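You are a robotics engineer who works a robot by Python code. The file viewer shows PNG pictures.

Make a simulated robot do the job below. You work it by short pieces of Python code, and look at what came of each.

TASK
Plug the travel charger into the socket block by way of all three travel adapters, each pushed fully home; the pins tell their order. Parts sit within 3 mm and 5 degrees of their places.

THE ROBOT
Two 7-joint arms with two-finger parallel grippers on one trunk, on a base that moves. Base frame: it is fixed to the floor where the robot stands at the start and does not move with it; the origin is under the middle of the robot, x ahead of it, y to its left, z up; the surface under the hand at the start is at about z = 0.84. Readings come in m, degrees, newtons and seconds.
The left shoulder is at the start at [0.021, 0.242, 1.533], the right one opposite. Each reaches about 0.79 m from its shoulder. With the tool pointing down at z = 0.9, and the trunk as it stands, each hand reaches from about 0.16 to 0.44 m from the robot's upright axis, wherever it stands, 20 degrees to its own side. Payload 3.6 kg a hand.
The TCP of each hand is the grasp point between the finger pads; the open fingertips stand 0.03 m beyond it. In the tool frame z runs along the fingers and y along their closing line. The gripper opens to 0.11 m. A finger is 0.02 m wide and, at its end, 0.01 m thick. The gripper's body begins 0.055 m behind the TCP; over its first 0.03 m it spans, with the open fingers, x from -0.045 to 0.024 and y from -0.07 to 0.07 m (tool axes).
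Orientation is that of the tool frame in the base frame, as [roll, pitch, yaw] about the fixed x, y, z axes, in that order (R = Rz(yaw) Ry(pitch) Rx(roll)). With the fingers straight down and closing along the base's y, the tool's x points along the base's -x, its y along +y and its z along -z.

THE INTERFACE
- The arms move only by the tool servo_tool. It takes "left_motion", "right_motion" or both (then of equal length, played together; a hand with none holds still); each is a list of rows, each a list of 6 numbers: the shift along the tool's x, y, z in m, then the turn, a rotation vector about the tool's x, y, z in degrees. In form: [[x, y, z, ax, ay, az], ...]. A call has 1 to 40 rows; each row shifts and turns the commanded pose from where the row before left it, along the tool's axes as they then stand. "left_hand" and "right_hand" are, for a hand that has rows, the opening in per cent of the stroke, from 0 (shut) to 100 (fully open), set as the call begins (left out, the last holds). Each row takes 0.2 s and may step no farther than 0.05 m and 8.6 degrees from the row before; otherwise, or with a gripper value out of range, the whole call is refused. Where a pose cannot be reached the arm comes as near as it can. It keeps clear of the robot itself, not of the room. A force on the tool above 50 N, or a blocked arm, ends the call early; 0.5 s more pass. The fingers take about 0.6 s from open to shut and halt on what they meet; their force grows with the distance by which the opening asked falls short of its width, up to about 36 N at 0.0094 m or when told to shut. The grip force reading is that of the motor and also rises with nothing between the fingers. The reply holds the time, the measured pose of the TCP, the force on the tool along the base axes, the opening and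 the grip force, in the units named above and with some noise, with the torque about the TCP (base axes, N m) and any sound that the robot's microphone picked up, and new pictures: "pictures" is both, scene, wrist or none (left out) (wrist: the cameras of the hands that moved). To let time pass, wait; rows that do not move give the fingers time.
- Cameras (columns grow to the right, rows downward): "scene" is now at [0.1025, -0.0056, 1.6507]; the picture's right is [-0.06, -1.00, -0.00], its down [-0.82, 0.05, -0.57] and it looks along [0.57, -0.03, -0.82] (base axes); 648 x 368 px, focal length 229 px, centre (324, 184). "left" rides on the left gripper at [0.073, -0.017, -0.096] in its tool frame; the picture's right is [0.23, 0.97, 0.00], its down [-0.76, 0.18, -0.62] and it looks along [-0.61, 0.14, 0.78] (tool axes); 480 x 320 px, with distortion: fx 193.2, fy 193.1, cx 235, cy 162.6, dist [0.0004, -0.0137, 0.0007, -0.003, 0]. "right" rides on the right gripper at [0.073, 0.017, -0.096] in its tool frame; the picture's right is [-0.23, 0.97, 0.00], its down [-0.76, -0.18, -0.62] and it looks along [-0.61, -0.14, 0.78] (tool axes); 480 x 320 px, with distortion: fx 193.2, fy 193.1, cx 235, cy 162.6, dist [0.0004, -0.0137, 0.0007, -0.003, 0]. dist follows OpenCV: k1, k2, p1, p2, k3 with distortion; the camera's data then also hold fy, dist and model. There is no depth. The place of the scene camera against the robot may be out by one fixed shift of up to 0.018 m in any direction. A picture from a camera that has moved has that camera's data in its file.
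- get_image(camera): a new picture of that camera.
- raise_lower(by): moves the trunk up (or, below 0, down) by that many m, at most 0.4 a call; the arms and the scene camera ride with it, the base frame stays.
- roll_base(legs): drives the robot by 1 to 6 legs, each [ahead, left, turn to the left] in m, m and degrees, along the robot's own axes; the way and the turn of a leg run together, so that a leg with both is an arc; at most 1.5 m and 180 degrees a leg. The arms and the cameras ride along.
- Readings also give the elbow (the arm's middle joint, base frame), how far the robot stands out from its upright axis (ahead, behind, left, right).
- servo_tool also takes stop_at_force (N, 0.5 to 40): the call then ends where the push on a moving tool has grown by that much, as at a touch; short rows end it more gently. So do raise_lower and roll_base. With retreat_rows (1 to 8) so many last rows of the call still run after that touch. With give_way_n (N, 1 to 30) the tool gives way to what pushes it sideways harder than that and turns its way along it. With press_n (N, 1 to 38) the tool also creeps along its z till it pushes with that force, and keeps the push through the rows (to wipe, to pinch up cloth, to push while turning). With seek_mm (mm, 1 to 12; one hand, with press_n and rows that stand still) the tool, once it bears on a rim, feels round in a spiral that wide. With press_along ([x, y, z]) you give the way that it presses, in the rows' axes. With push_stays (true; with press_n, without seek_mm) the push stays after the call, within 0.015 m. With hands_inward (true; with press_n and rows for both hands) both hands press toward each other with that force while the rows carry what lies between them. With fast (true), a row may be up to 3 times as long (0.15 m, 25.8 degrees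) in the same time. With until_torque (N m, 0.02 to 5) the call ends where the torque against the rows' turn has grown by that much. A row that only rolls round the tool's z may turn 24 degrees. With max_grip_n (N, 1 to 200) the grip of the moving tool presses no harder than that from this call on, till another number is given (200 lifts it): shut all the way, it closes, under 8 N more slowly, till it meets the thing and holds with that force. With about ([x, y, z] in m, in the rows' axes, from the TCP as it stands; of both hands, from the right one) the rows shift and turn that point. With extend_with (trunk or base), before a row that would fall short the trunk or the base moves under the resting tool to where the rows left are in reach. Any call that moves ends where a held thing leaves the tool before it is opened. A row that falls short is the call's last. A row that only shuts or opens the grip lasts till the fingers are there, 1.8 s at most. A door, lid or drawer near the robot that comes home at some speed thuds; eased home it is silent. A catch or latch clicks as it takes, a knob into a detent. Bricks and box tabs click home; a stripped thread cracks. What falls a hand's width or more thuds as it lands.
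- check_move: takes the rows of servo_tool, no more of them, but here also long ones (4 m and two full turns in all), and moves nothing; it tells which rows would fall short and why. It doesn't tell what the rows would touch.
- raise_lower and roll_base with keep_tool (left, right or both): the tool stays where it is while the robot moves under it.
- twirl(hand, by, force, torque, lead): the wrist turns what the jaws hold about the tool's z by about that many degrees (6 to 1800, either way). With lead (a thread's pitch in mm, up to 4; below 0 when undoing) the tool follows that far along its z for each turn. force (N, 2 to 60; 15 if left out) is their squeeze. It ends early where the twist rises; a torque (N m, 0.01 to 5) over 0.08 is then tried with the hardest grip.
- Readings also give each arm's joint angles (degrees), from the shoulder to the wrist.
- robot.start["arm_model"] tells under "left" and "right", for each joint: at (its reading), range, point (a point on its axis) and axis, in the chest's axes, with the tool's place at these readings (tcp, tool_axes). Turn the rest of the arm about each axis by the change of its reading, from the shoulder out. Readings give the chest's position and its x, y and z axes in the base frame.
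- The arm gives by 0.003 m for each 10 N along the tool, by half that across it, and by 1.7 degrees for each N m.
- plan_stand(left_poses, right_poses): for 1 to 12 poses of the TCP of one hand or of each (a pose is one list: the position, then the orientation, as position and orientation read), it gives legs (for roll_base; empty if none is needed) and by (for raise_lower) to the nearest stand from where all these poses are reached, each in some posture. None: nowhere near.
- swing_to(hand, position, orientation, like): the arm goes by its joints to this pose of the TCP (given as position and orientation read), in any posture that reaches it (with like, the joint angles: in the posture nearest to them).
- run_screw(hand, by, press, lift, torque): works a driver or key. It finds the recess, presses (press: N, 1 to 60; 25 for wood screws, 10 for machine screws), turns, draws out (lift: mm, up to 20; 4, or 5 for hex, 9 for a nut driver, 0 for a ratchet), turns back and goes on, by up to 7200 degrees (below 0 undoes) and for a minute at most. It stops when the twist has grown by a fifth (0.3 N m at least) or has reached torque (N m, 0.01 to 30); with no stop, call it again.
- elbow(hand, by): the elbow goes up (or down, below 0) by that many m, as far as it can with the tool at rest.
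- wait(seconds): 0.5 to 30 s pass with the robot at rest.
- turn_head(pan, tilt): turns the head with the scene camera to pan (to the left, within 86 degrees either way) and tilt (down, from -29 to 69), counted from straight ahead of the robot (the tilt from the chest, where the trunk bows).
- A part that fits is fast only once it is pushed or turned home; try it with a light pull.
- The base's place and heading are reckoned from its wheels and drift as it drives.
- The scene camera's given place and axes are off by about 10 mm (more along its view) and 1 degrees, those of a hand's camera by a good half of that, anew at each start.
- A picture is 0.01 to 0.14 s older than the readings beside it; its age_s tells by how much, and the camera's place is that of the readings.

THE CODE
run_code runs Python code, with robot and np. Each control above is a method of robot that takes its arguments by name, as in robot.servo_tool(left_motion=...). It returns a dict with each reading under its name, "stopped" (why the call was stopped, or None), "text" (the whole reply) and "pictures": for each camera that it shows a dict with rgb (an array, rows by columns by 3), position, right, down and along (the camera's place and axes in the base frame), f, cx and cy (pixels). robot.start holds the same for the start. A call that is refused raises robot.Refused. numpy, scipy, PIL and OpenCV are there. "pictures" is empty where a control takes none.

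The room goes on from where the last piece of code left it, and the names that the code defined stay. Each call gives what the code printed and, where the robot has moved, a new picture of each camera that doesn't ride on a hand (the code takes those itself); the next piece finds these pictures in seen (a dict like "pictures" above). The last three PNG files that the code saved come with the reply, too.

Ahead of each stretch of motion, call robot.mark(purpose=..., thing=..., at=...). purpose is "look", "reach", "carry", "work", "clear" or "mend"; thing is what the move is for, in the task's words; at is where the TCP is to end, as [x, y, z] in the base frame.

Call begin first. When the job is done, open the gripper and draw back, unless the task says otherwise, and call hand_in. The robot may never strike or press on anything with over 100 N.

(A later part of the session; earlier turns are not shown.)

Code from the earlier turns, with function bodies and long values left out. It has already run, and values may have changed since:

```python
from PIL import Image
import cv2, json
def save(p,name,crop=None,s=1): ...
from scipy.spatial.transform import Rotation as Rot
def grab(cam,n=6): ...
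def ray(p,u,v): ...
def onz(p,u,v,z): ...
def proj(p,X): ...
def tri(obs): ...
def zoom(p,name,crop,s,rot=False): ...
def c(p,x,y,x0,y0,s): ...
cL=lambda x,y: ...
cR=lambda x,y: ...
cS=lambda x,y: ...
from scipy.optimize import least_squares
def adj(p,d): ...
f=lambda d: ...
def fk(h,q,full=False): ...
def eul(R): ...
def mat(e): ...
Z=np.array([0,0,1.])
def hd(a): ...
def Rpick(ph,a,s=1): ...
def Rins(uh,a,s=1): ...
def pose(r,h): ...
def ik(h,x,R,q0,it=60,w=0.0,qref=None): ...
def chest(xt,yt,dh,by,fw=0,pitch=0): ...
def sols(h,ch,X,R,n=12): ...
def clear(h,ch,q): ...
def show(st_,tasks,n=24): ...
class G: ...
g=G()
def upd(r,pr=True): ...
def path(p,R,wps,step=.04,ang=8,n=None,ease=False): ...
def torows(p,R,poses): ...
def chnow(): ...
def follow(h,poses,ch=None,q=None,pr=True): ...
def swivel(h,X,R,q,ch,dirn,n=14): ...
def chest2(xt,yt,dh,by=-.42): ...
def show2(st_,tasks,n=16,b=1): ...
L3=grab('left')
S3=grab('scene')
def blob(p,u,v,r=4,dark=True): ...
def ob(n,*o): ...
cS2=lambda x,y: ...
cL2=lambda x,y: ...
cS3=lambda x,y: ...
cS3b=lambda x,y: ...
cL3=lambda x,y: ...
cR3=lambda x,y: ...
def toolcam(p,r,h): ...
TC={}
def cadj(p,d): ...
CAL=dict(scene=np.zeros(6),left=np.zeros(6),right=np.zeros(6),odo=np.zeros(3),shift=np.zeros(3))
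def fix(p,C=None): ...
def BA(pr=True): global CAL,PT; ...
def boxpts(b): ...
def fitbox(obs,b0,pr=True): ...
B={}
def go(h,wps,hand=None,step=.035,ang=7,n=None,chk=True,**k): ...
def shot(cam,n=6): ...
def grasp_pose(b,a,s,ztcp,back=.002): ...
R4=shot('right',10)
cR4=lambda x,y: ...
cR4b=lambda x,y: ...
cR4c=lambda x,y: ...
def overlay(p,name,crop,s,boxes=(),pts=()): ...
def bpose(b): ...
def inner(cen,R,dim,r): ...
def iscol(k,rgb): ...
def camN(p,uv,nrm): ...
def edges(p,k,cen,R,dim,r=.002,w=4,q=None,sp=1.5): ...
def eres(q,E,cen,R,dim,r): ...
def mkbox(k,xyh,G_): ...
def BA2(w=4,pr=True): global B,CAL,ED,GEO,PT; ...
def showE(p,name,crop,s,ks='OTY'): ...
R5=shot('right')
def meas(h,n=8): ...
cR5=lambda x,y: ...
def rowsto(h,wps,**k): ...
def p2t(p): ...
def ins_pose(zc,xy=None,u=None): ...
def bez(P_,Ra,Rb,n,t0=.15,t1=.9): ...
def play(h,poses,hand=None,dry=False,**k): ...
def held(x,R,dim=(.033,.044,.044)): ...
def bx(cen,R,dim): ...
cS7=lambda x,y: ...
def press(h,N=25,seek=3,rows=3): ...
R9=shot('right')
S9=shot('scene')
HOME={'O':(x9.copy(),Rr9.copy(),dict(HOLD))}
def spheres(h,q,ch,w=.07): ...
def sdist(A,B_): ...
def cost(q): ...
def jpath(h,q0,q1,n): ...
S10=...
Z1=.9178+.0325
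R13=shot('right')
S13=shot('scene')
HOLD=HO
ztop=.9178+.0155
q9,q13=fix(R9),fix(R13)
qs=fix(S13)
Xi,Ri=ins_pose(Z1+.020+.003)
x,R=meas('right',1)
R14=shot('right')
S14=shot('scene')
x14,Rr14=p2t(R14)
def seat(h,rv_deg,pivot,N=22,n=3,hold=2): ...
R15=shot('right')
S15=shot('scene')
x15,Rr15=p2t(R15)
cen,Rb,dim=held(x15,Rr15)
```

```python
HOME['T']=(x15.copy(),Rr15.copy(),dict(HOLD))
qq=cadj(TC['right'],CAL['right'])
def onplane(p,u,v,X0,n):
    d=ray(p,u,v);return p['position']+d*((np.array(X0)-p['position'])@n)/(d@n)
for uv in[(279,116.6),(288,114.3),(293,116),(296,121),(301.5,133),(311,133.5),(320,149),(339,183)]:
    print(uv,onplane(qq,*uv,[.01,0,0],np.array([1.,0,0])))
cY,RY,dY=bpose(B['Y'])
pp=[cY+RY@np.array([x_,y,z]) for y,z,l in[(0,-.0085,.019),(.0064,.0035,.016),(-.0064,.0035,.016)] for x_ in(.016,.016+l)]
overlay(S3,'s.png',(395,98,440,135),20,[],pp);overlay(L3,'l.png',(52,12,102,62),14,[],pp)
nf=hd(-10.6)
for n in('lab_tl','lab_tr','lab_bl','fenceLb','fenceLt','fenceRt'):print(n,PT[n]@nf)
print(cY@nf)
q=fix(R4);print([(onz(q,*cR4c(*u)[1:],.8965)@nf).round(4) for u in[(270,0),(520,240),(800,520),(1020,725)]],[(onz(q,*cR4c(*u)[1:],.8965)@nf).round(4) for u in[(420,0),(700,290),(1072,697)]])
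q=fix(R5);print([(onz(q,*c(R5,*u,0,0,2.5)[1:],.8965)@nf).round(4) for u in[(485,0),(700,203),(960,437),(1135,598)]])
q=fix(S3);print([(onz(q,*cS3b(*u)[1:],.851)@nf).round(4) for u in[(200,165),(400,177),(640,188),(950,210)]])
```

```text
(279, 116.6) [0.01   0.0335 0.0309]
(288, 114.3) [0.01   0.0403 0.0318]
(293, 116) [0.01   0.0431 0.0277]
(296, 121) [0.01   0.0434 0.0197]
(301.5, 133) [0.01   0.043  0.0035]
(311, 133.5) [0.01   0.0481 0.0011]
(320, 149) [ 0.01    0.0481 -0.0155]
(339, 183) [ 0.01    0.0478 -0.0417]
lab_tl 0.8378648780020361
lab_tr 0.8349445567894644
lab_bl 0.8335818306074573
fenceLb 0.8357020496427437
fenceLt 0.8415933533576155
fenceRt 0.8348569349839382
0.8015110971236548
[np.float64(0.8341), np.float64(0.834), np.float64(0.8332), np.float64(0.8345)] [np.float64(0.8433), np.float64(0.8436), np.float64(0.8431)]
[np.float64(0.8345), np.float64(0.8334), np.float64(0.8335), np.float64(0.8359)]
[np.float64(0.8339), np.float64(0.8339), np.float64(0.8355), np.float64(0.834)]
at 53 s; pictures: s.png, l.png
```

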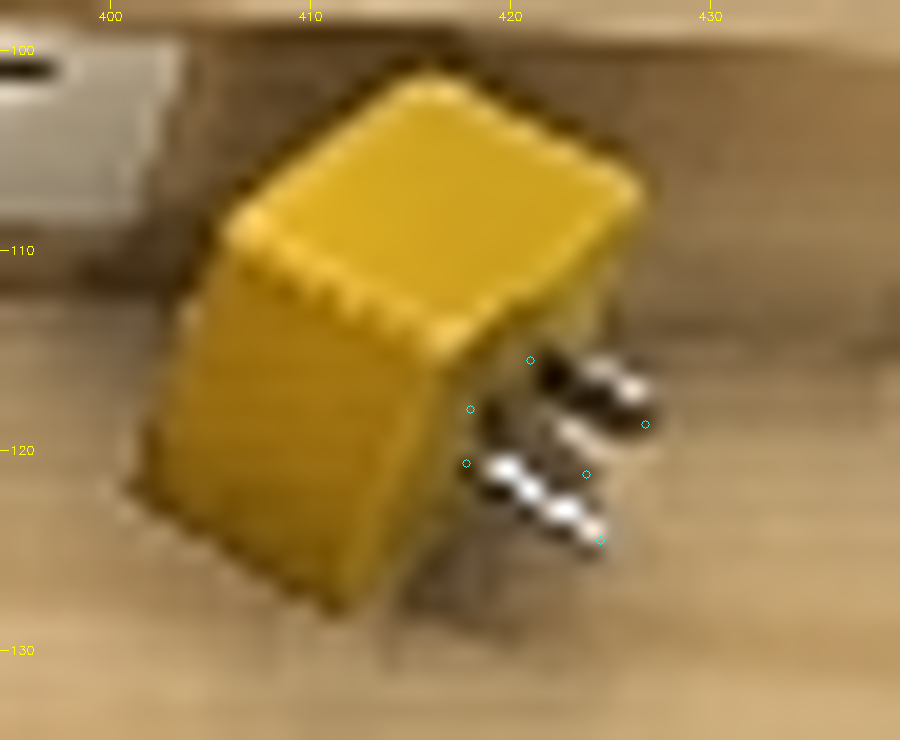

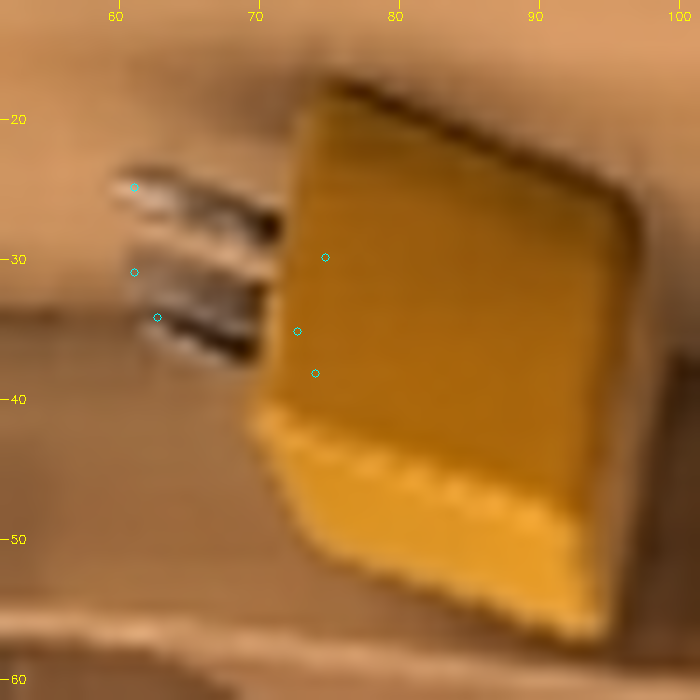

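```python
def ygrasp(b,z=.9005,fw=.005,side=.0035):
    R=Rpick(b[3],0,-1);p=hd(b[3]);l=np.cross(Z,p)
    return np.r_[b[:2],z]+fw*p-side*l,R
Xg,Rg=ygrasp(B['Y']);Xp=Xg+[0,0,.042];print(Xg)
x,R=meas('right',1)
x1=x+[0,0,.003];R1_=Rot.from_rotvec([1.0,-.6,0],degrees=True).as_matrix()@R
RP=[(x1,R1_)]*2+bez([x1,x1+[0,-.01,.10],Xp+[-.02,.0,.10],Xp],R1_,Rg,18,.15,.97)
# the commanded pose lies about 3 mm under and 1 degree off the measured one (the push); start the rows from there
xc,Rc=x-[0,0,.003],Rot.from_rotvec([-1.0,.6,0],degrees=True).as_matrix()@R
RP[0]=RP[1]=(x,R)
rr=torows(xc,Rc,RP);print(np.linalg.norm(np.array(rr)[:,3:],axis=1).max())
for p,_ in RP[::2]:print(p)
follow('right',RP+[(Xg,Rg)])
t=robot.check_move(right_motion=rr+torows(*RP[-1],[(Xg,Rg)]))['text'];print(t)
if 'every row' in t and np.linalg.norm(np.array(rr)[:,3:],axis=1).max()<8.5:
    robot.mark(purpose='reach',thing='yellow travel adapter',at=list(Xg))
    upd(robot.servo_tool(right_motion=rr,right_hand=50),'right')
    R16=shot('right',10);S16=shot('scene');x,R=p2t(R16);print(x-Xp,Rot.from_matrix(R@Rg.T).as_rotvec(degrees=True))
    overlay(R16,'r.png',(170,70,320,200),8,[boxpts(B['Y'])]);zoom(S16,'s.png',(325,115,445,215),9);save(R16,'r2.png',s=2.5)
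```

```text
[ 0.7501 -0.3166  0.9005]
7.1191214945380175
[ 0.5699 -0.1693  0.9537]
[ 0.5704 -0.1706  0.9657]
[ 0.5771 -0.1788  0.9894]
[ 0.5958 -0.197   1.0111]
[ 0.6239 -0.2223  1.023 ]
[ 0.6563 -0.2498  1.0242]
[ 0.6886 -0.276   1.0156]
[ 0.717  -0.2975  0.9982]
[ 0.7375 -0.3112  0.9745]
[ 0.748  -0.3162  0.9513]
0 [ 35.  60. -35. 126. -72.  45. -70.] 0.0 [ 0.41 -0.48  0.96] [0.12 0.72]
3 [ 37.  61. -33. 127. -70.  46. -69.] 0.0 [ 0.42 -0.48  0.97] [0.13 0.72]
6 [ 51.  65. -36. 126. -78.  52. -52.] 0.0 [ 0.44 -0.49  1.01] [0.16 0.72]
9 [ 71.  63. -45. 117. -93.  73. -40.] 0.0 [ 0.47 -0.48  1.04] [0.2  0.72]
12 [  87.   57.  -58.  103. -109.   95.  -39.] 0.0 [ 0.51 -0.45  1.07] [0.23 0.72]
15 [  98.   48.  -72.   89. -122.  109.  -42.] 0.0 [ 0.55 -0.41  1.1 ] [0.25 0.71]
18 [ 102.   40.  -83.   78. -130.  117.  -42.] 0.0 [ 0.57 -0.37  1.11] [0.26 0.67]
20 [  96.   39.  -83.   76. -132.  112.  -39.] 0.0 [ 0.57 -0.36  1.08] [0.24 0.67]
every row is in reach
t 57.0 stopped: None
right [0.7506, -0.3163, 0.9393] [179.7, -0.3, 38.0] F [0.2, 0.4, 0.0] T [-0.02, 0.01, 0.02] w 0.0555 0.2 q [101.4, 38.8, -83.7, 76.8, -131.4, 116.2, -41.1] el [0.4995, -0.4592, 1.1085]
[ 0.0003  0.0001 -0.004 ] [-0.0094 -0.4495 -0.0309]
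at 57 s; pictures: scene, r.png, s.png, r2.png
```

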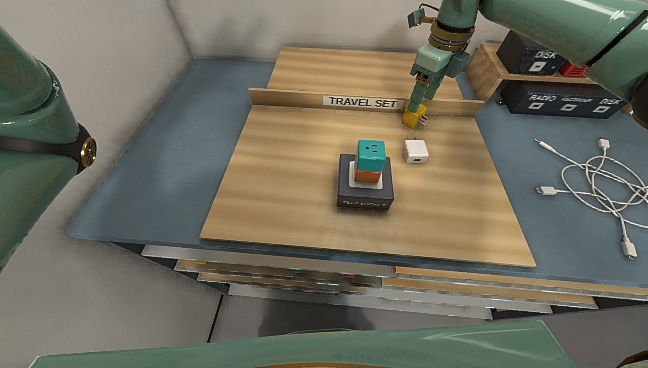

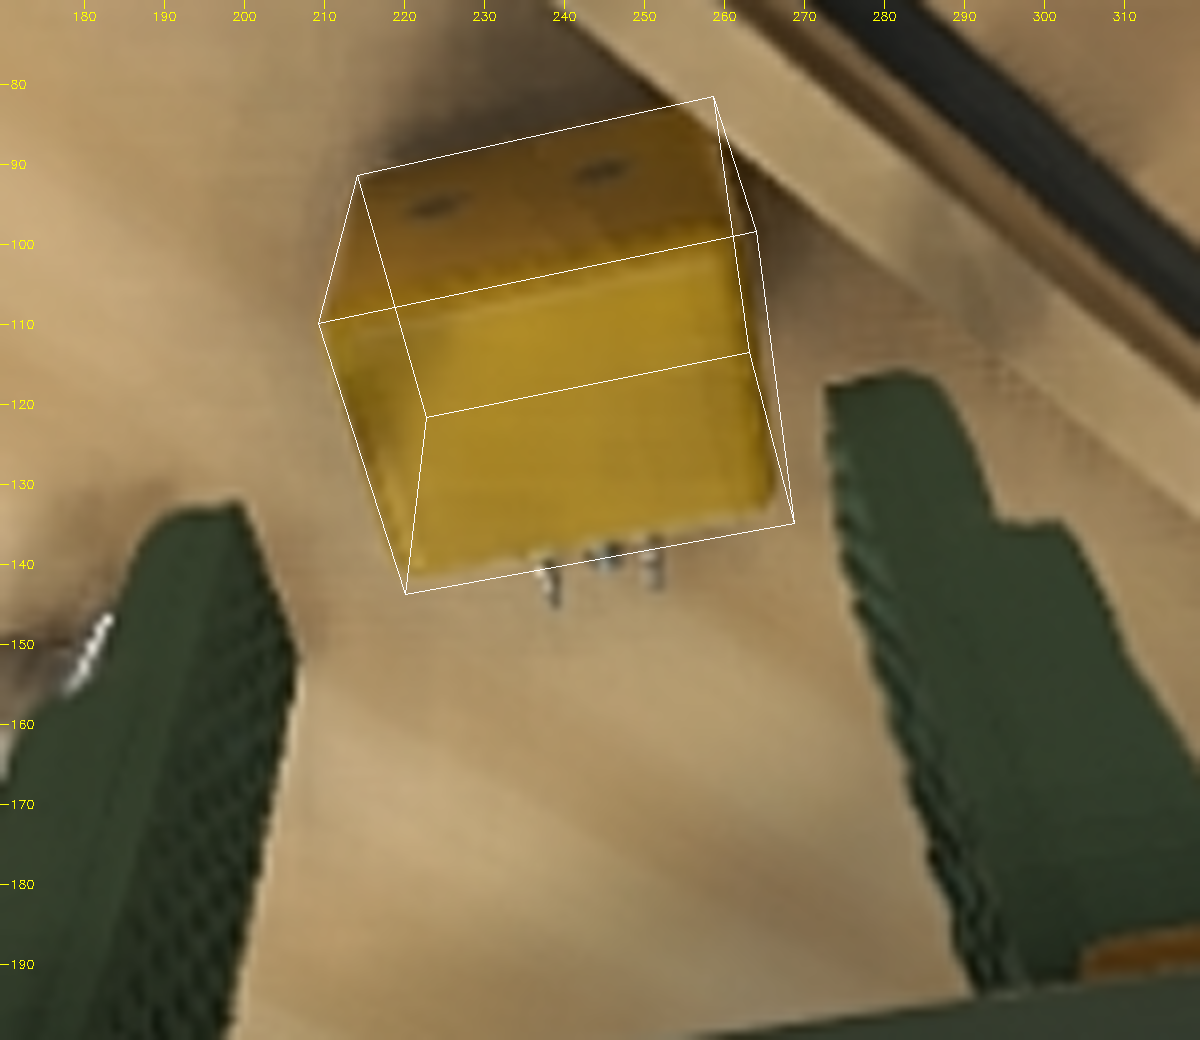

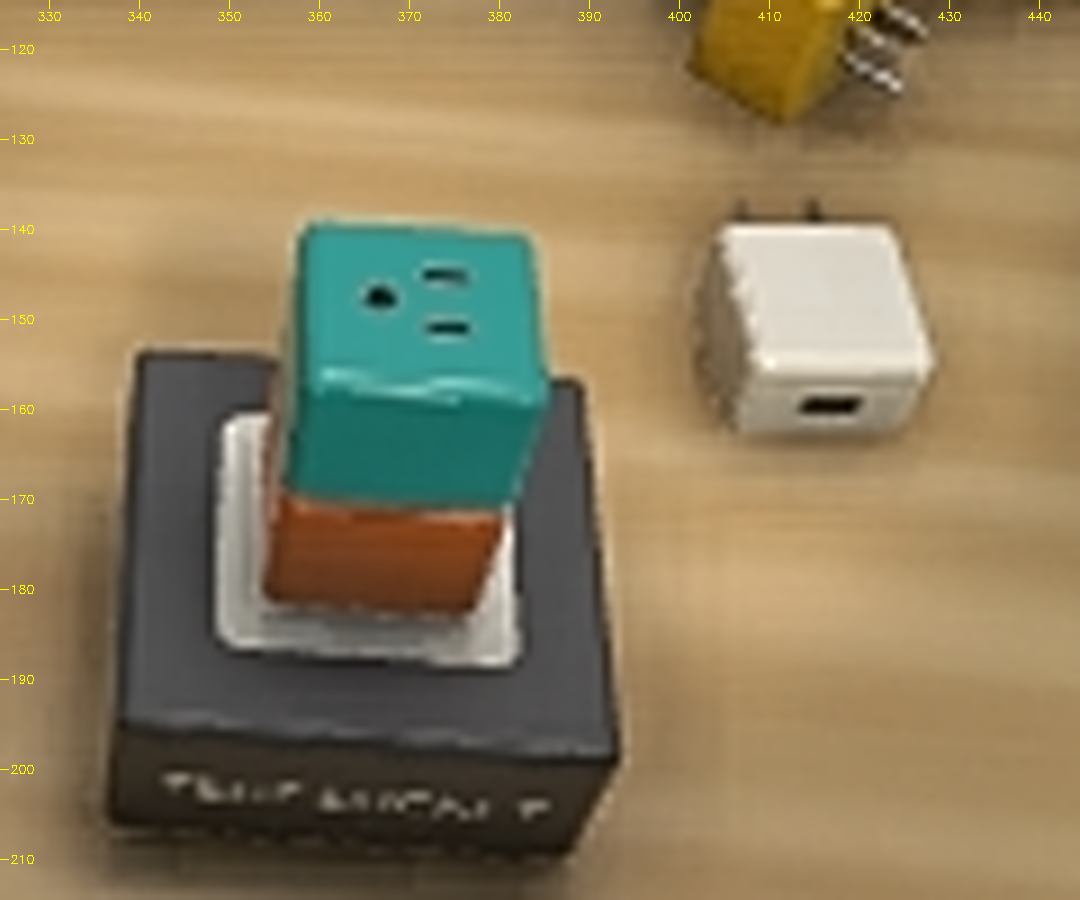

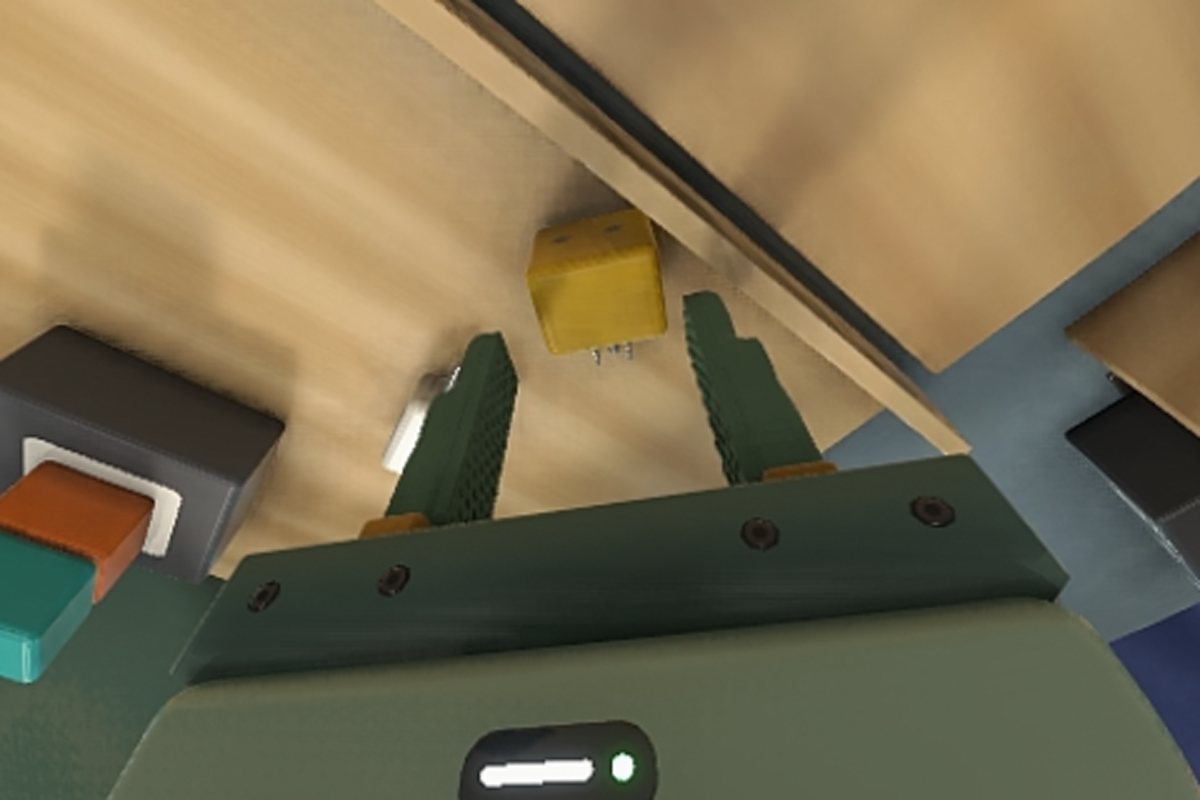

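```python
def refit(k,views,b,r=.0035,w=4):
    for it in range(2):
        ED_=[(fix(p),edges(p,k,*bpose(b),r=r,w=w if it==0 else 3)) for p in views];ED_=[e for e in ED_ if len(e[1])]
        def f(x):
            bb=b.copy();bb[0],bb[1],bb[3]=x[0],x[1],x[2]*100
            return np.concatenate([eres(q,E,*bpose(bb),r) for q,E in ED_])
        s=least_squares(f,[b[0],b[1],b[3]/100],loss='soft_l1',f_scale=.5,x_scale=.01);b=b.copy();b[0],b[1],b[3]=s.x[0],s.x[1],s.x[2]*100
    print(len(s.fun),s.fun.std().round(2),b);return b
bY=refit('Y',[R16],B['Y'])
q=fix(R16);c16=lambda x,y:c(R16,x,y,170,70,8)[1:]
ha,hb=[onplane(q,*c16(*u),bpose(bY)[0]-.016*hd(bY[3]),hd(bY[3])) for u in[(436,207),(601,171)]];print(ha,hb,np.linalg.norm(ha-hb),bpose(bY)[1].T@((ha+hb)/2-bpose(bY)[0]))
fn=[onz(q,*c16(*u),.8965)@nf for u in[(565,0),(700,112),(860,240),(1050,395),(1200,512)]];print(np.round(fn,4))
Xg,Rg=ygrasp(bY)
for y,z in[(.0277+.0015,.03),(.0277+.0115,.03),(.0277+.0165,.002)]:
    X=Xg+Rg@np.array([.01,y,z]);print(X,'to rail',np.mean(fn)-X@nf,'lateral',(X-bpose(bY)[0])@np.cross(Z,hd(bY[3]))-.022)
overlay(R16,'r.png',(170,70,320,200),8,[boxpts(bY)])
```

```text
83 0.47 [   0.7564   -0.315     0.851  -142.1122    0.033     0.0439    0.0439]
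[ 0.7628 -0.2972  0.8698] [ 0.7743 -0.3119  0.8694] 0.01872136434776299 [-0.016  -0.0008 -0.0033]
[0.8346 0.8344 0.8345 0.8345 0.8349]
[ 0.7761 -0.3322  0.8705] to rail 0.010568851749535702 lateral 0.0036999999999999707
[ 0.7823 -0.3401  0.8705] to rail 0.003080703745213187 lateral 0.01370000000000001
[ 0.7854 -0.3441  0.8985] to rail -0.0006633702569480704 lateral 0.018699999999999967
at 57 s; pictures: r.png
```

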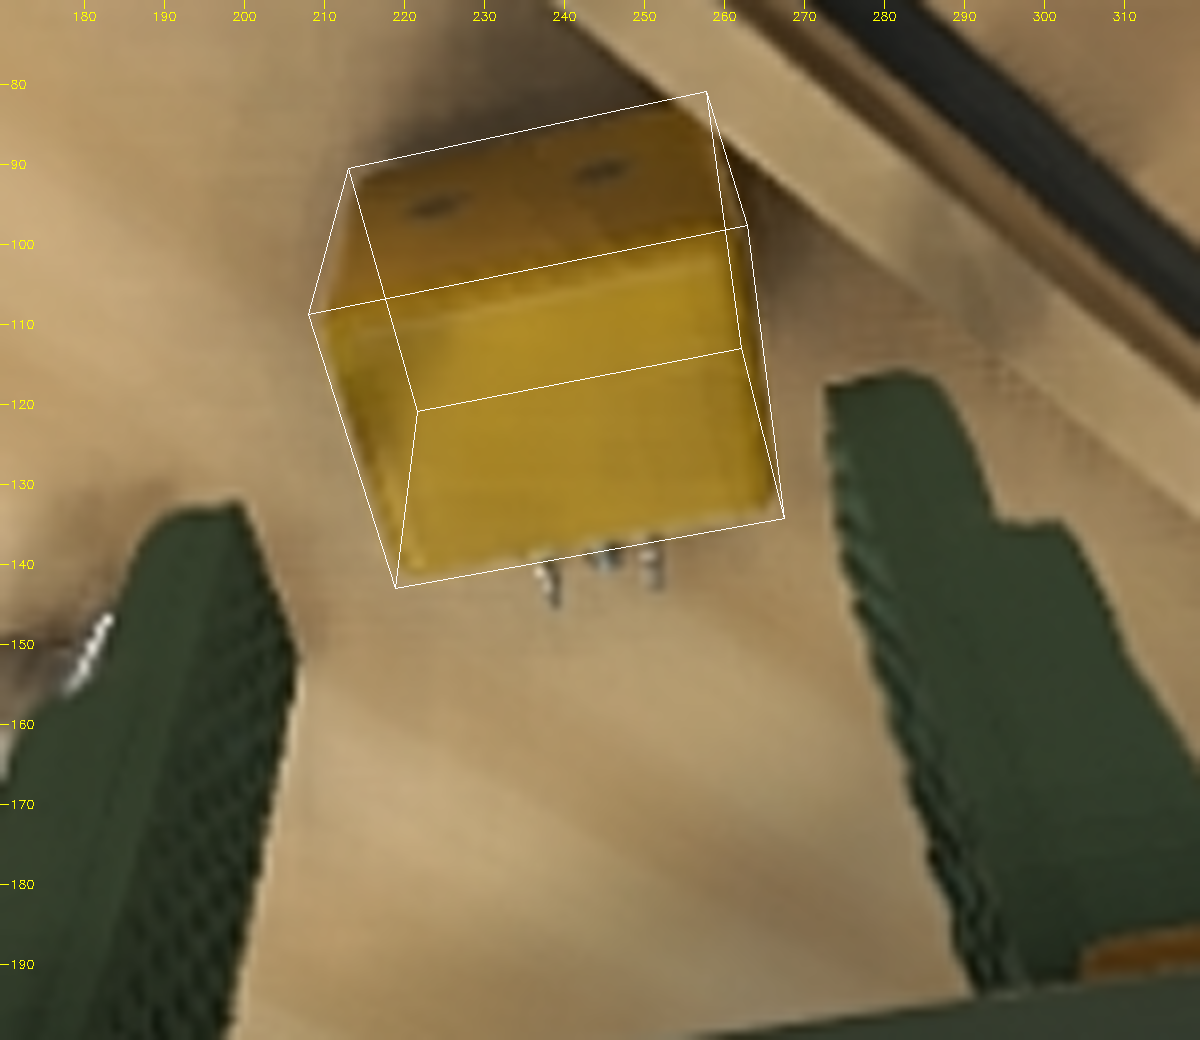

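```python
Xg,Rg=ygrasp(bY,side=.004)
go('right',[(Xg+[0,0,.029],Rg),(Xg,Rg)],step=.01,stop_at_force=6)
R17=shot('right');x17,Rr17=p2t(R17);print(x17-Xg,eul(Rr17))
overlay(R17,'r.png',(170,90,320,205),8,[boxpts(bY)])
bY2=refit('Y',[R17],bY)
if not g.r['stopped'] and np.linalg.norm(x17-Xg)<.004:
    upd(robot.servo_tool(right_motion=[[0]*6],right_hand=0),'right')
    R18=shot('right');x18,Rr18=p2t(R18);print(x18-Xg,eul(Rr18))
    overlay(R18,'r2.png',(170,90,320,205),8,[])
```

```text
t 58.9 stopped: None
right [0.7504, -0.3133, 0.901] [-179.7, 0.0, 37.7] F [-0.4, -0.3, 0.0] T [0.02, 0.0, -0.02] w 0.0555 0.2 q [96.9, 38.3, -83.4, 76.4, -131.7, 112.1, -38.8] el [0.5, -0.4576, 1.0838]
[-0.0005 -0.0011  0.0001] [-179.8756    0.1231   37.8593]
57 0.57 [   0.7564   -0.3173    0.851  -140.6571    0.033     0.0439    0.0439]
t 59.9 stopped: None
right [0.7509, -0.3135, 0.9012] [-179.8, 0.0, 37.7] F [-1.0, -0.8, 2.4] T [-0.04, 0.01, -0.02] w 0.0428 35.8 q [96.9, 38.2, -83.4, 76.1, -131.7, 112.1, -38.8] el [0.4969, -0.4579, 1.085]
[ 0.0001 -0.0012  0.0003] [-179.9286    0.1268   37.8188]
at 60 s; pictures: scene, r.png, r2.png
```

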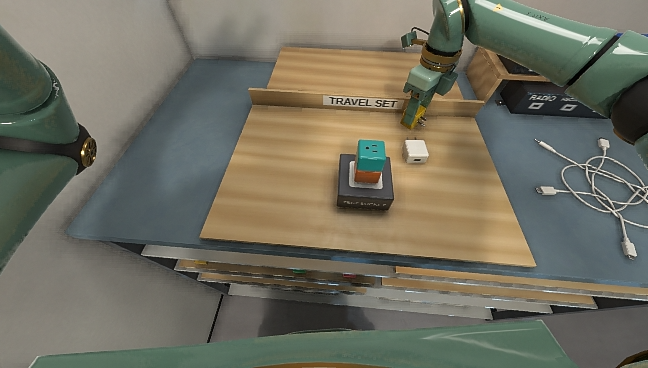

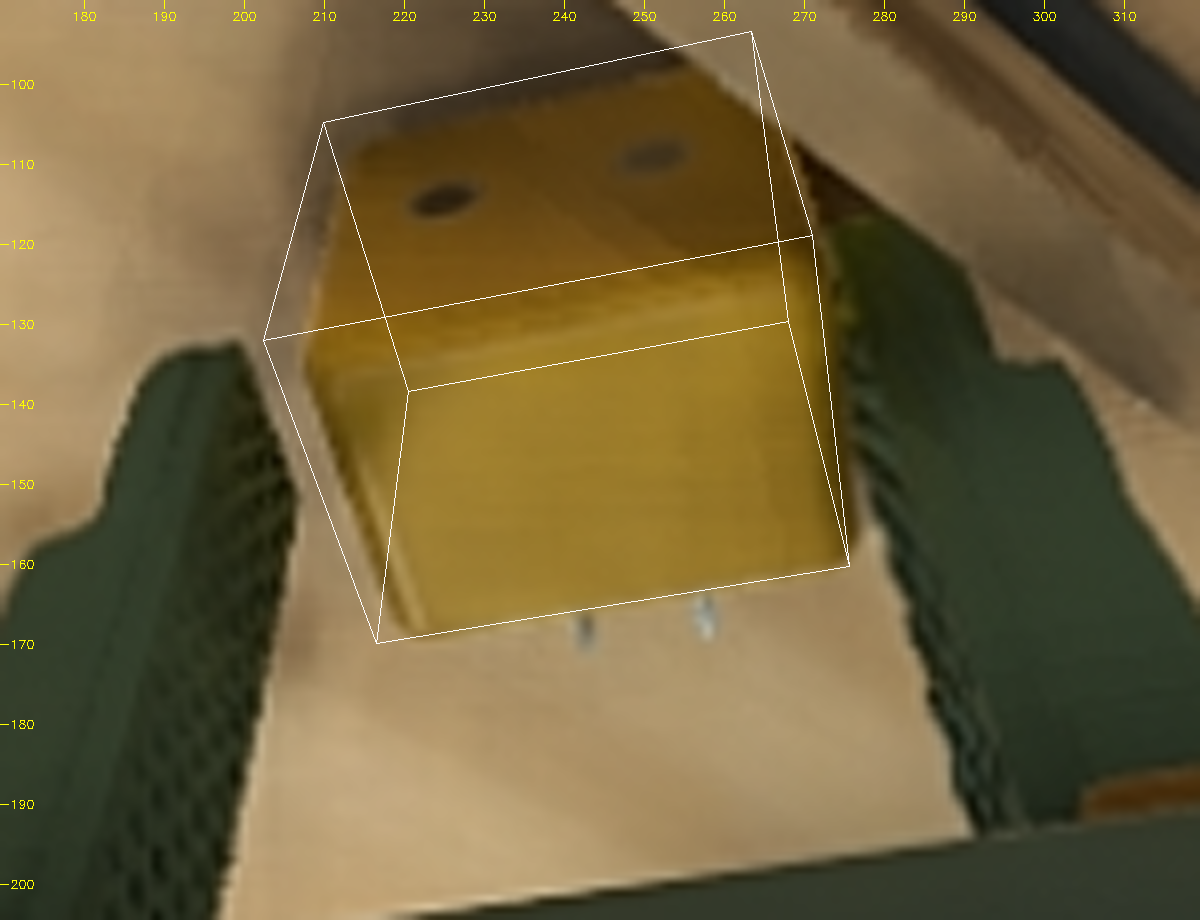

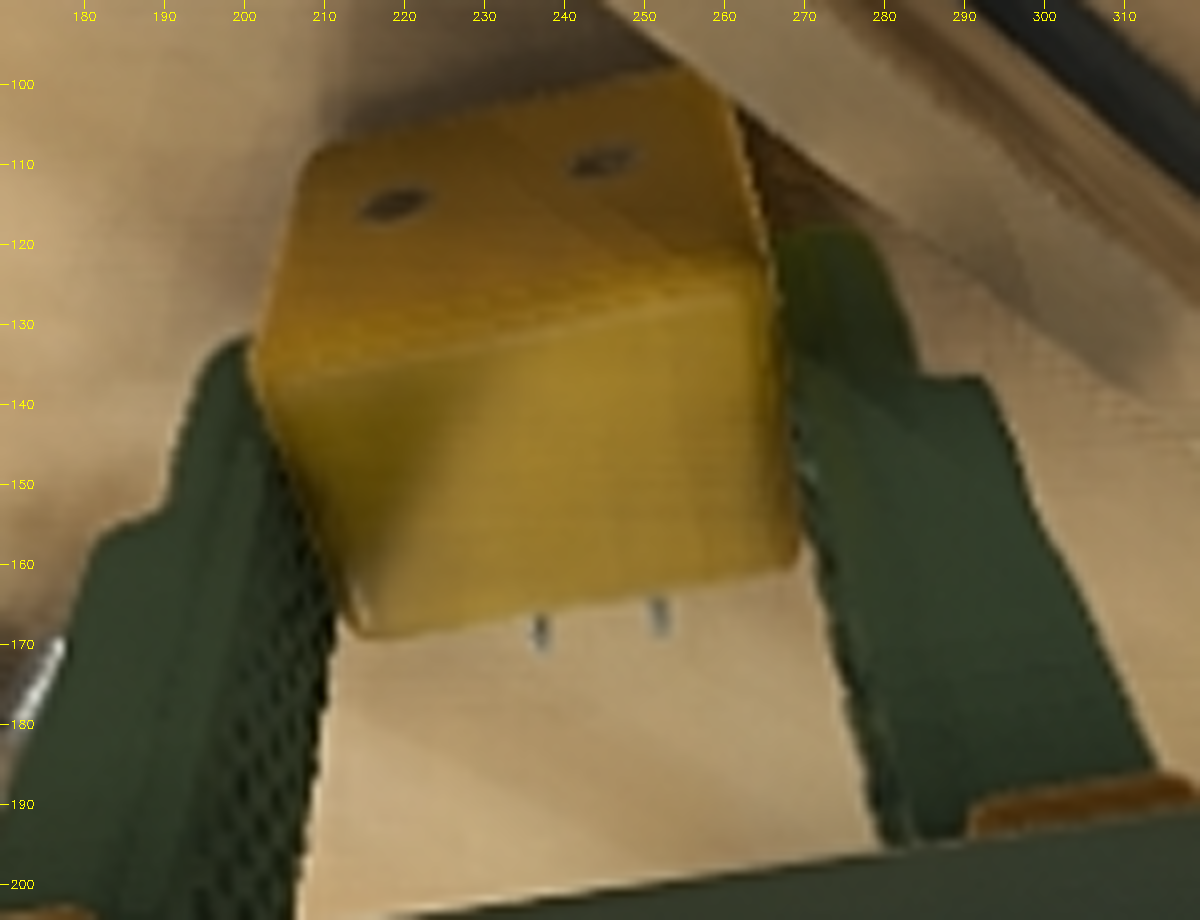

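```python
b=bY2.copy();b[:2]-=.004*np.cross(Z,hd(b[3]))[:2];b=refit('Y',[R18],b)
ct=Rr18.T@(bpose(b)[0]-x18);print(ct);ct[1]=0
HOLD=dict(c=ct,a=0.1,s=-1)
SC=np.array([.5724,-.1560]);Z2=.9504+.0325
Xi,Ri=ins_pose(Z2+.021+.013);print(Xi)
x,R=meas('right',1)
CP=bez([x,x+[-.012,.002,.17],Xi+[.03,-.03,.08],Xi],R,Ri,21,.12,.92)
for p,R_ in CP[::2]:print(p)
follow('right',CP+[ins_pose(Z2)]);play('right',CP,dry=True)
```

```text
45 0.46 [   0.7544   -0.3138    0.851  -140.8686    0.033     0.0439    0.0439]
[0.005  0.0008 0.0279]
[ 0.5673 -0.1834  1.012 ]
[ 0.7494 -0.316   0.9091]
[ 0.7462 -0.3146  0.9321]
[ 0.7389 -0.3104  0.9613]
[ 0.7254 -0.3019  0.993 ]
[ 0.7044 -0.2878  1.0225]
[ 0.6769 -0.2685  1.0446]
[ 0.646  -0.2461  1.0557]
[ 0.6161 -0.2237  1.055 ]
[ 0.5915 -0.2044  1.0441]
[ 0.5753 -0.1908  1.0275]
[ 0.5673 -0.1834  1.012 ]
0 [  98.   39.  -84.   77. -132.  113.  -39.] 0.0001 [ 0.57 -0.36  1.09] [0.24 0.67]
3 [  99.   42.  -80.   81. -128.  113.  -40.] 0.0 [ 0.56 -0.38  1.1 ] [0.25 0.68]
6 [  95.   50.  -68.   91. -119.  106.  -40.] 0.0 [ 0.54 -0.42  1.09] [0.24 0.72]
9 [  86.   58.  -54.  103. -105.   92.  -39.] 0.0 [ 0.51 -0.45  1.07] [0.22 0.72]
12 [ 69.  64. -40. 115. -87.  72. -41.] 0.0 [ 0.47 -0.48  1.04] [0.2  0.72]
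15 [ 48.  66. -28. 125. -69.  52. -53.] 0.0 [ 0.43 -0.49  1.01] [0.16 0.72]
18 [ 31.  59. -21. 127. -59.  48. -74.] 0.0 [ 0.41 -0.48  0.96] [0.12 0.72]
21 [ 24.  56. -22. 125. -59.  49. -84.] 0.0 [ 0.39 -0.47  0.93] [0.1  0.72]
not moved; 21 0.02 6.9 every row is in reach
at 60 s; pictures: scene
```

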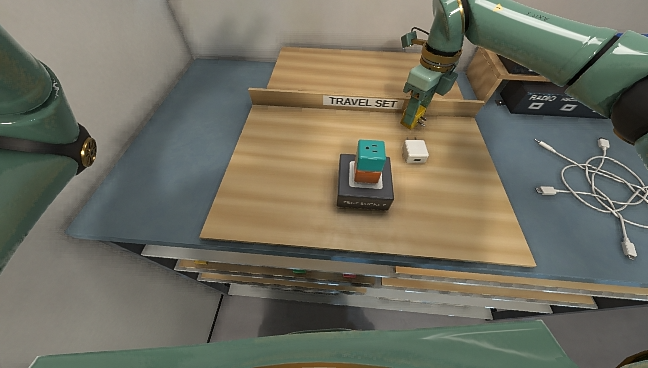

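```python
robot.mark(purpose='carry',thing='yellow travel adapter',at=list(ins_pose(Z2)[0]))
play('right',CP)
R19=shot('right');S19=shot('scene');x19,Rr19=p2t(R19);print(x19-Xi,Rot.from_matrix(Rr19@Ri.T).as_rotvec(degrees=True))
cen,Rb,dim=held(x19,Rr19)
HO=HOLD;HOLD=HOME['T'][2];boxT=held(*HOME['T'][:2]);HOLD=HO
q15=fix(R15);ztop=.9504+.0155
TH_=[onz(q15,*blob(*c(R15,*b,170,90,8),7)[1:],ztop) for b in[(510,276),(439,387),(592,358)]];print(TH_)
pins=[cen+Rb@np.array([.016+l,y,z]) for y,z,l in[(0,-.0085,.021),(.0064,.0035,.016),(-.0064,.0035,.016)]]
overlay(S19,'s.png',(330,85,430,190),9,[bx(cen,Rb,dim),bx(*boxT)],TH_)
overlay(R19,'r.png',(170,85,310,210),8,[bx(cen,Rb,dim),bx(*boxT)],TH_+pins)
```

```text
t 64.4 stopped: None
right [0.5673, -0.1814, 1.0129] [-65.5, -89.8, -35.2] F [-0.5, 0.8, 0.0] T [-0.04, -0.01, -0.03] w 0.0428 35.6 q [27.0, 55.9, -19.9, 127.6, -61.8, 47.9, -75.4] el [0.3068, -0.5324, 0.9406]
[-0.0004  0.0018  0.0002] [ 0.2151  0.2756 -0.0467]
[array([ 0.5742, -0.1467,  0.9659]), array([ 0.5656, -0.1577,  0.9659]), array([ 0.5783, -0.1601,  0.9659])]
at 64 s; pictures: scene, s.png, r.png
```

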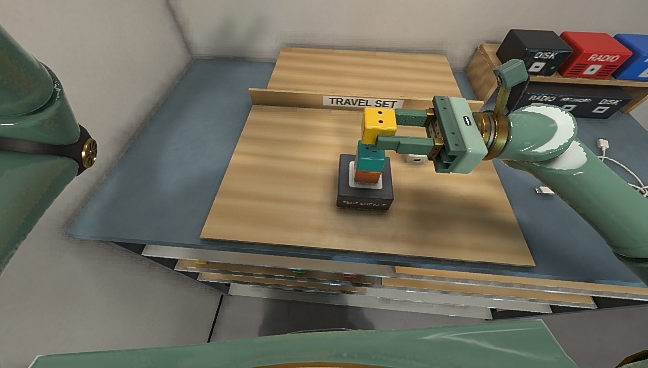

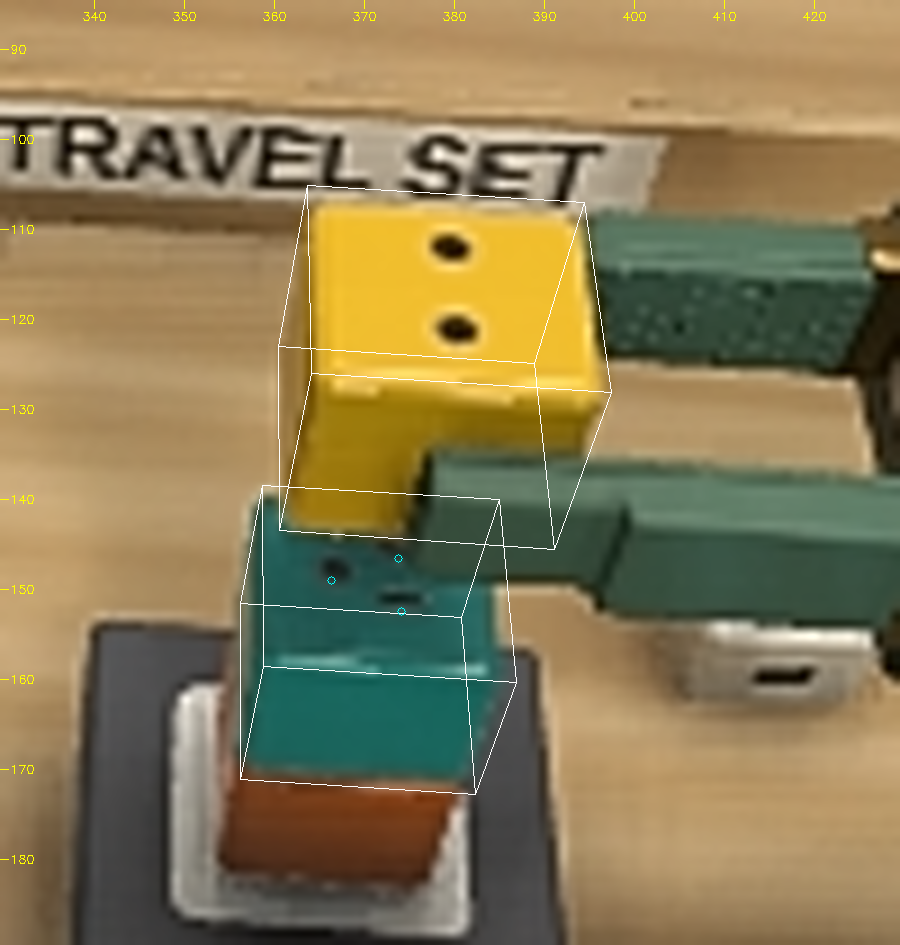

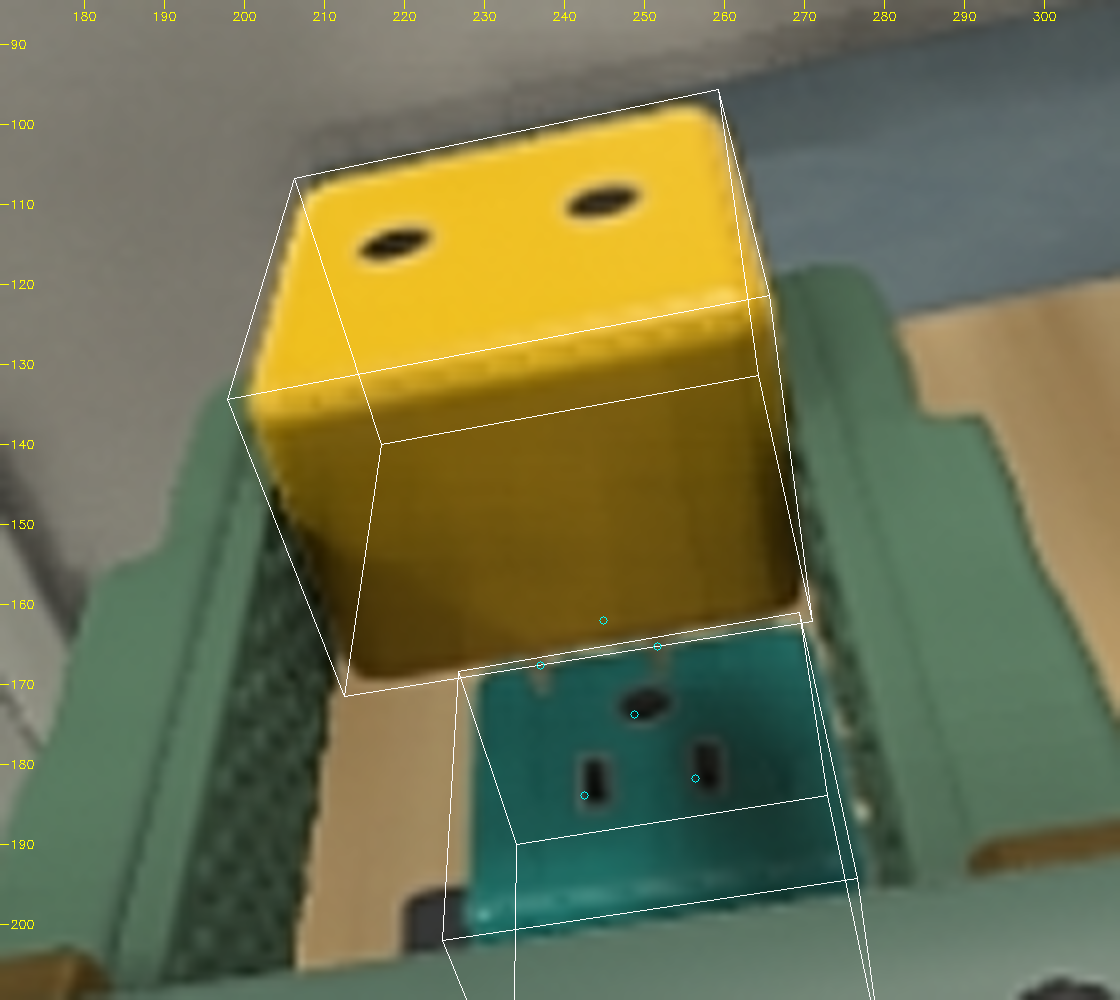

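```python
def two(S,s_uv,Rp,r_uv,rs=3,rr_=5):
    X,e=tri([(fix(S),*blob(S,*s_uv,rs)[1:]),(fix(Rp),*blob(Rp,*r_uv,rr_)[1:])]);return X,np.round(np.ravel(e),1)
print('held, pressed');[print(*two(S15,a,R15,b,3,7)) for a,b in[((366.8,148.5),(233.3,124)),((374.3,151.9),(224.4,137.9)),((374,145.9),(243.5,134.3))]]
print('held, first');[print(*two(S14,a,R14,b,3,7)) for a,b in[((368.1,148.1),(233.3,124)),((375.7,151.9),(224.4,137.9)),((375.4,145.9),(243.5,134.3))]]
print('now');NOW=[two(S16,a,R19,b,3,4) for a,b in[((366.8,147.6),(250,172.5)),((374.3,151),(243.8,182)),((374.1,145.1),(257.9,180.3))]];[print(*n) for n in NOW]
print('orange held');[print(*two(S9,a,R9,b,3,7)) for a,b in[((362.5,161.7),(233.8,124.6)),((370.8,165.3),(224.6,140.7)),((370.6,159.3),(244.9,137.1))]]
print('yellow now');[print(*(t:=two(S19,a,R19,b,4,7)),Rb.T@(t[0]-cen)) for a,b in[((380.3,121.1),(218.8,115)),((379.6,112.1),(244.7,109.6))]]
zoom(R16,'r.png',(0,150,130,280),8)
im=np.hstack([cv2.resize(S['rgb'][132:192,345:395],None,fx=9,fy=9,interpolation=cv2.INTER_CUBIC) for S in(S14,S15,S16)]);Image.fromarray(im).save('s.png')
```

```text
held, pressed
[ 0.574  -0.1471  0.9661] [-0.1 -0.1 -0.1  0.3]
[ 0.5655 -0.1578  0.9659] [-0.  -0.1 -0.1  0.1]
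[ 0.5784 -0.16    0.9658] [ 0.   0.   0.1 -0.1]
held, first
[ 0.5737 -0.1486  0.968 ] [-0.2 -0.4 -0.6  1. ]
[ 0.5652 -0.1592  0.9672] [-0.2 -0.4 -0.6  0.9]
[ 0.5779 -0.1617  0.9673] [-0.2 -0.4 -0.5  0.9]
now
[ 0.5757 -0.1473  0.9669] [-0.1 -0.1 -0.1  0.2]
[ 0.567  -0.1579  0.9673] [-0.1 -0.1 -0.1  0.2]
[ 0.58   -0.1598  0.9668] [ 0.   0.1  0.1 -0.1]
orange held
[ 0.5746 -0.1447  0.9329] [-0.2 -0.5 -0.8  1.2]
[ 0.5654 -0.1576  0.9327] [-0.2 -0.4 -0.6  0.9]
[ 0.5789 -0.16    0.9327] [-0.2 -0.5 -0.7  1. ]
yellow now
[ 0.5624 -0.1524  1.0339] [-0.1 -0.3 -0.3  0.6] [-0.0166 -0.0099 -0.    ]
[ 0.5813 -0.1559  1.0337] [-0.1 -0.4 -0.3  0.6] [-0.0166  0.0094 -0.    ]
at 64 s; pictures: r.png, s.png
```

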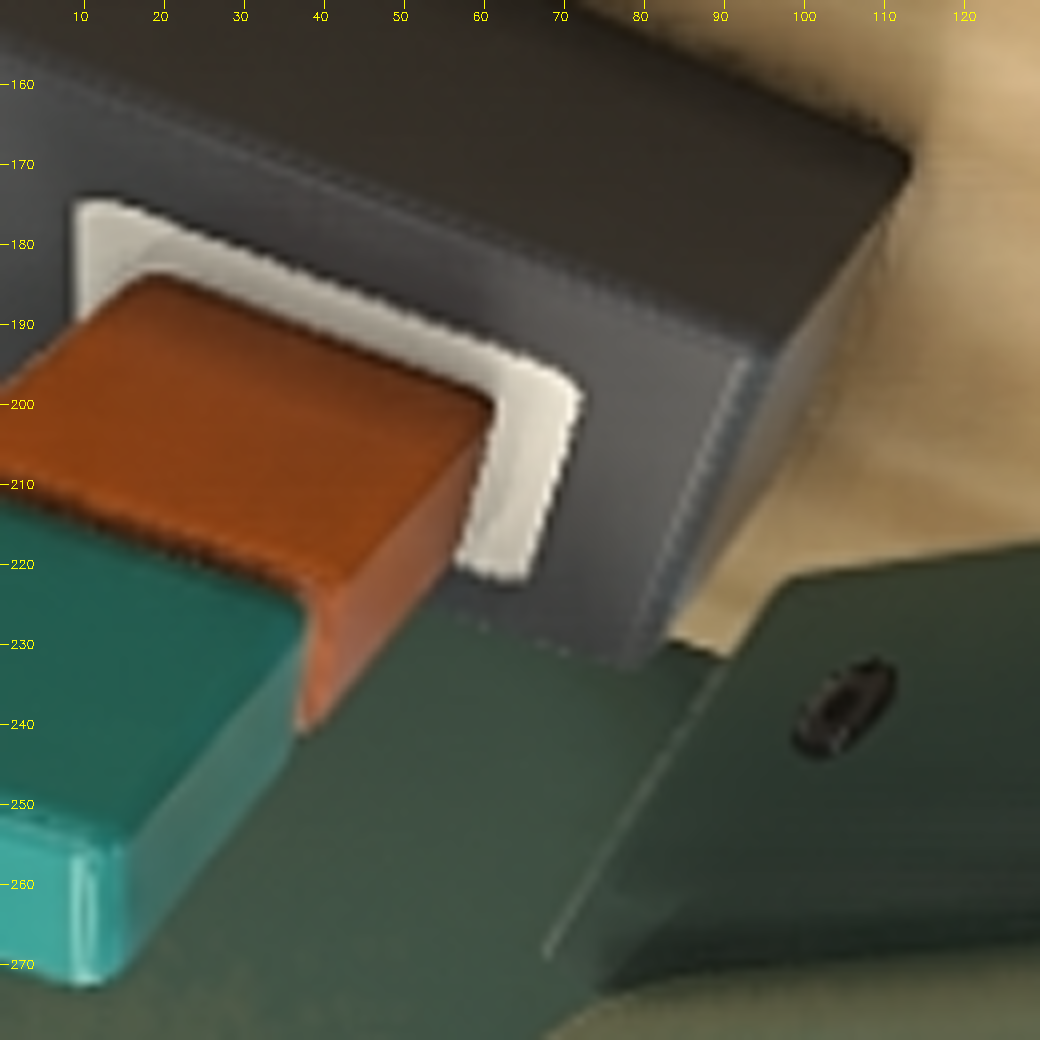

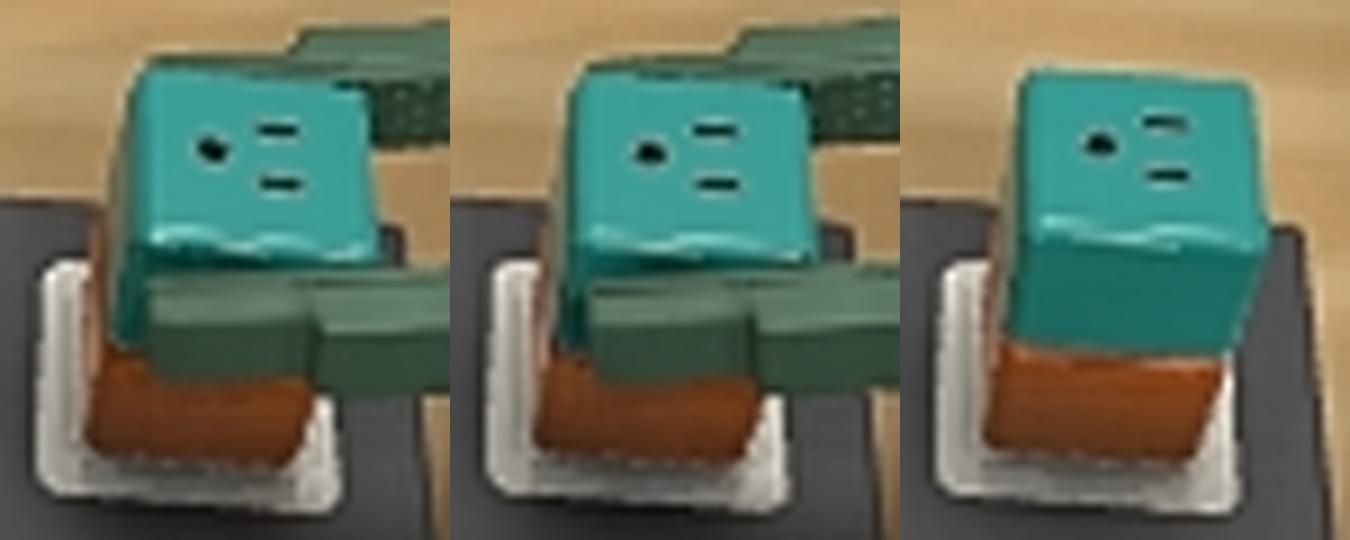

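```python
SC=np.array([.5742,-.1554]);Z2=.9836
Xi,Ri=ins_pose(Z2+.021+.003)
go('right',[(Xi,Ri)],step=.006)
x,R=meas('right',1);print(x-Xi,Rot.from_matrix(R@Ri.T).as_rotvec(degrees=True))
R20=shot('right');overlay(R20,'r0.png',(200,140,290,205),12,[],[n[0] for n in NOW])
if np.linalg.norm((x-Xi)[:2])<.0022:
    robot.mark(purpose='work',thing='yellow travel adapter into the teal one',at=list(ins_pose(Z2)[0]))
    press('right',25,3)
R21=shot('right');S21=shot('scene');x21,Rr21=p2t(R21);cen,Rb,dim=held(x21,Rr21);print(x21,cen,Rot.from_matrix(Rr21@Ri.T).as_rotvec(degrees=True))
overlay(R21,'r.png',(170,85,310,210),8,[])
overlay(S21,'s.png',(330,100,430,205),9,[])
print(blob(R21,218.8,115,7)[1:],blob(R19,218.8,115,7)[1:])
```

```text
t 65.2 stopped: None
right [0.5689, -0.1828, 1.0046] [52.2, -89.8, -152.7] F [0.3, 0.7, -0.3] T [-0.01, -0.05, 0.01] w 0.0428 35.5 q [26.1, 55.2, -20.0, 126.4, -61.9, 48.9, -78.0] el [0.3008, -0.5312, 0.9371]
[ 0.0003 -0.0006  0.0012] [ 0.1478 -0.1713  0.0483]
t 72.6 stopped: stopped in row 3 (right hand): it sank and bears again, or is held from two sides; the commanded pose is now the measured one
right [0.5672, -0.1859, 0.9811] [-3.7, -84.0, -96.5] F [-0.4, -0.1, 2.6] T [-0.13, 0.0, 0.03] w 0.0428 35.7 q [19.9, 49.9, -17.8, 122.8, -58.2, 52.6, -88.9] el [0.2891, -0.5135, 0.9098]
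["right joints allow a turn about the tool's z of: [340.0, -90.0]", 'the right tool went since the first touch: [-0.0017, -0.0019, -0.0092]', 'stopped in row 3 (right hand): it sank and bears again, or is held from two sides; the commanded pose is now the measured one']
[ 0.567  -0.1845  0.9825] [ 0.5718 -0.1577  0.9904] [ 6.1067 -0.7684  0.4319]
(np.float64(218.84147260681556), np.float64(115.06597373745389)) (np.float64(218.78500204331834), np.float64(115.06992235390274))
at 73 s; pictures: scene, r0.png, r.png, s.png
```

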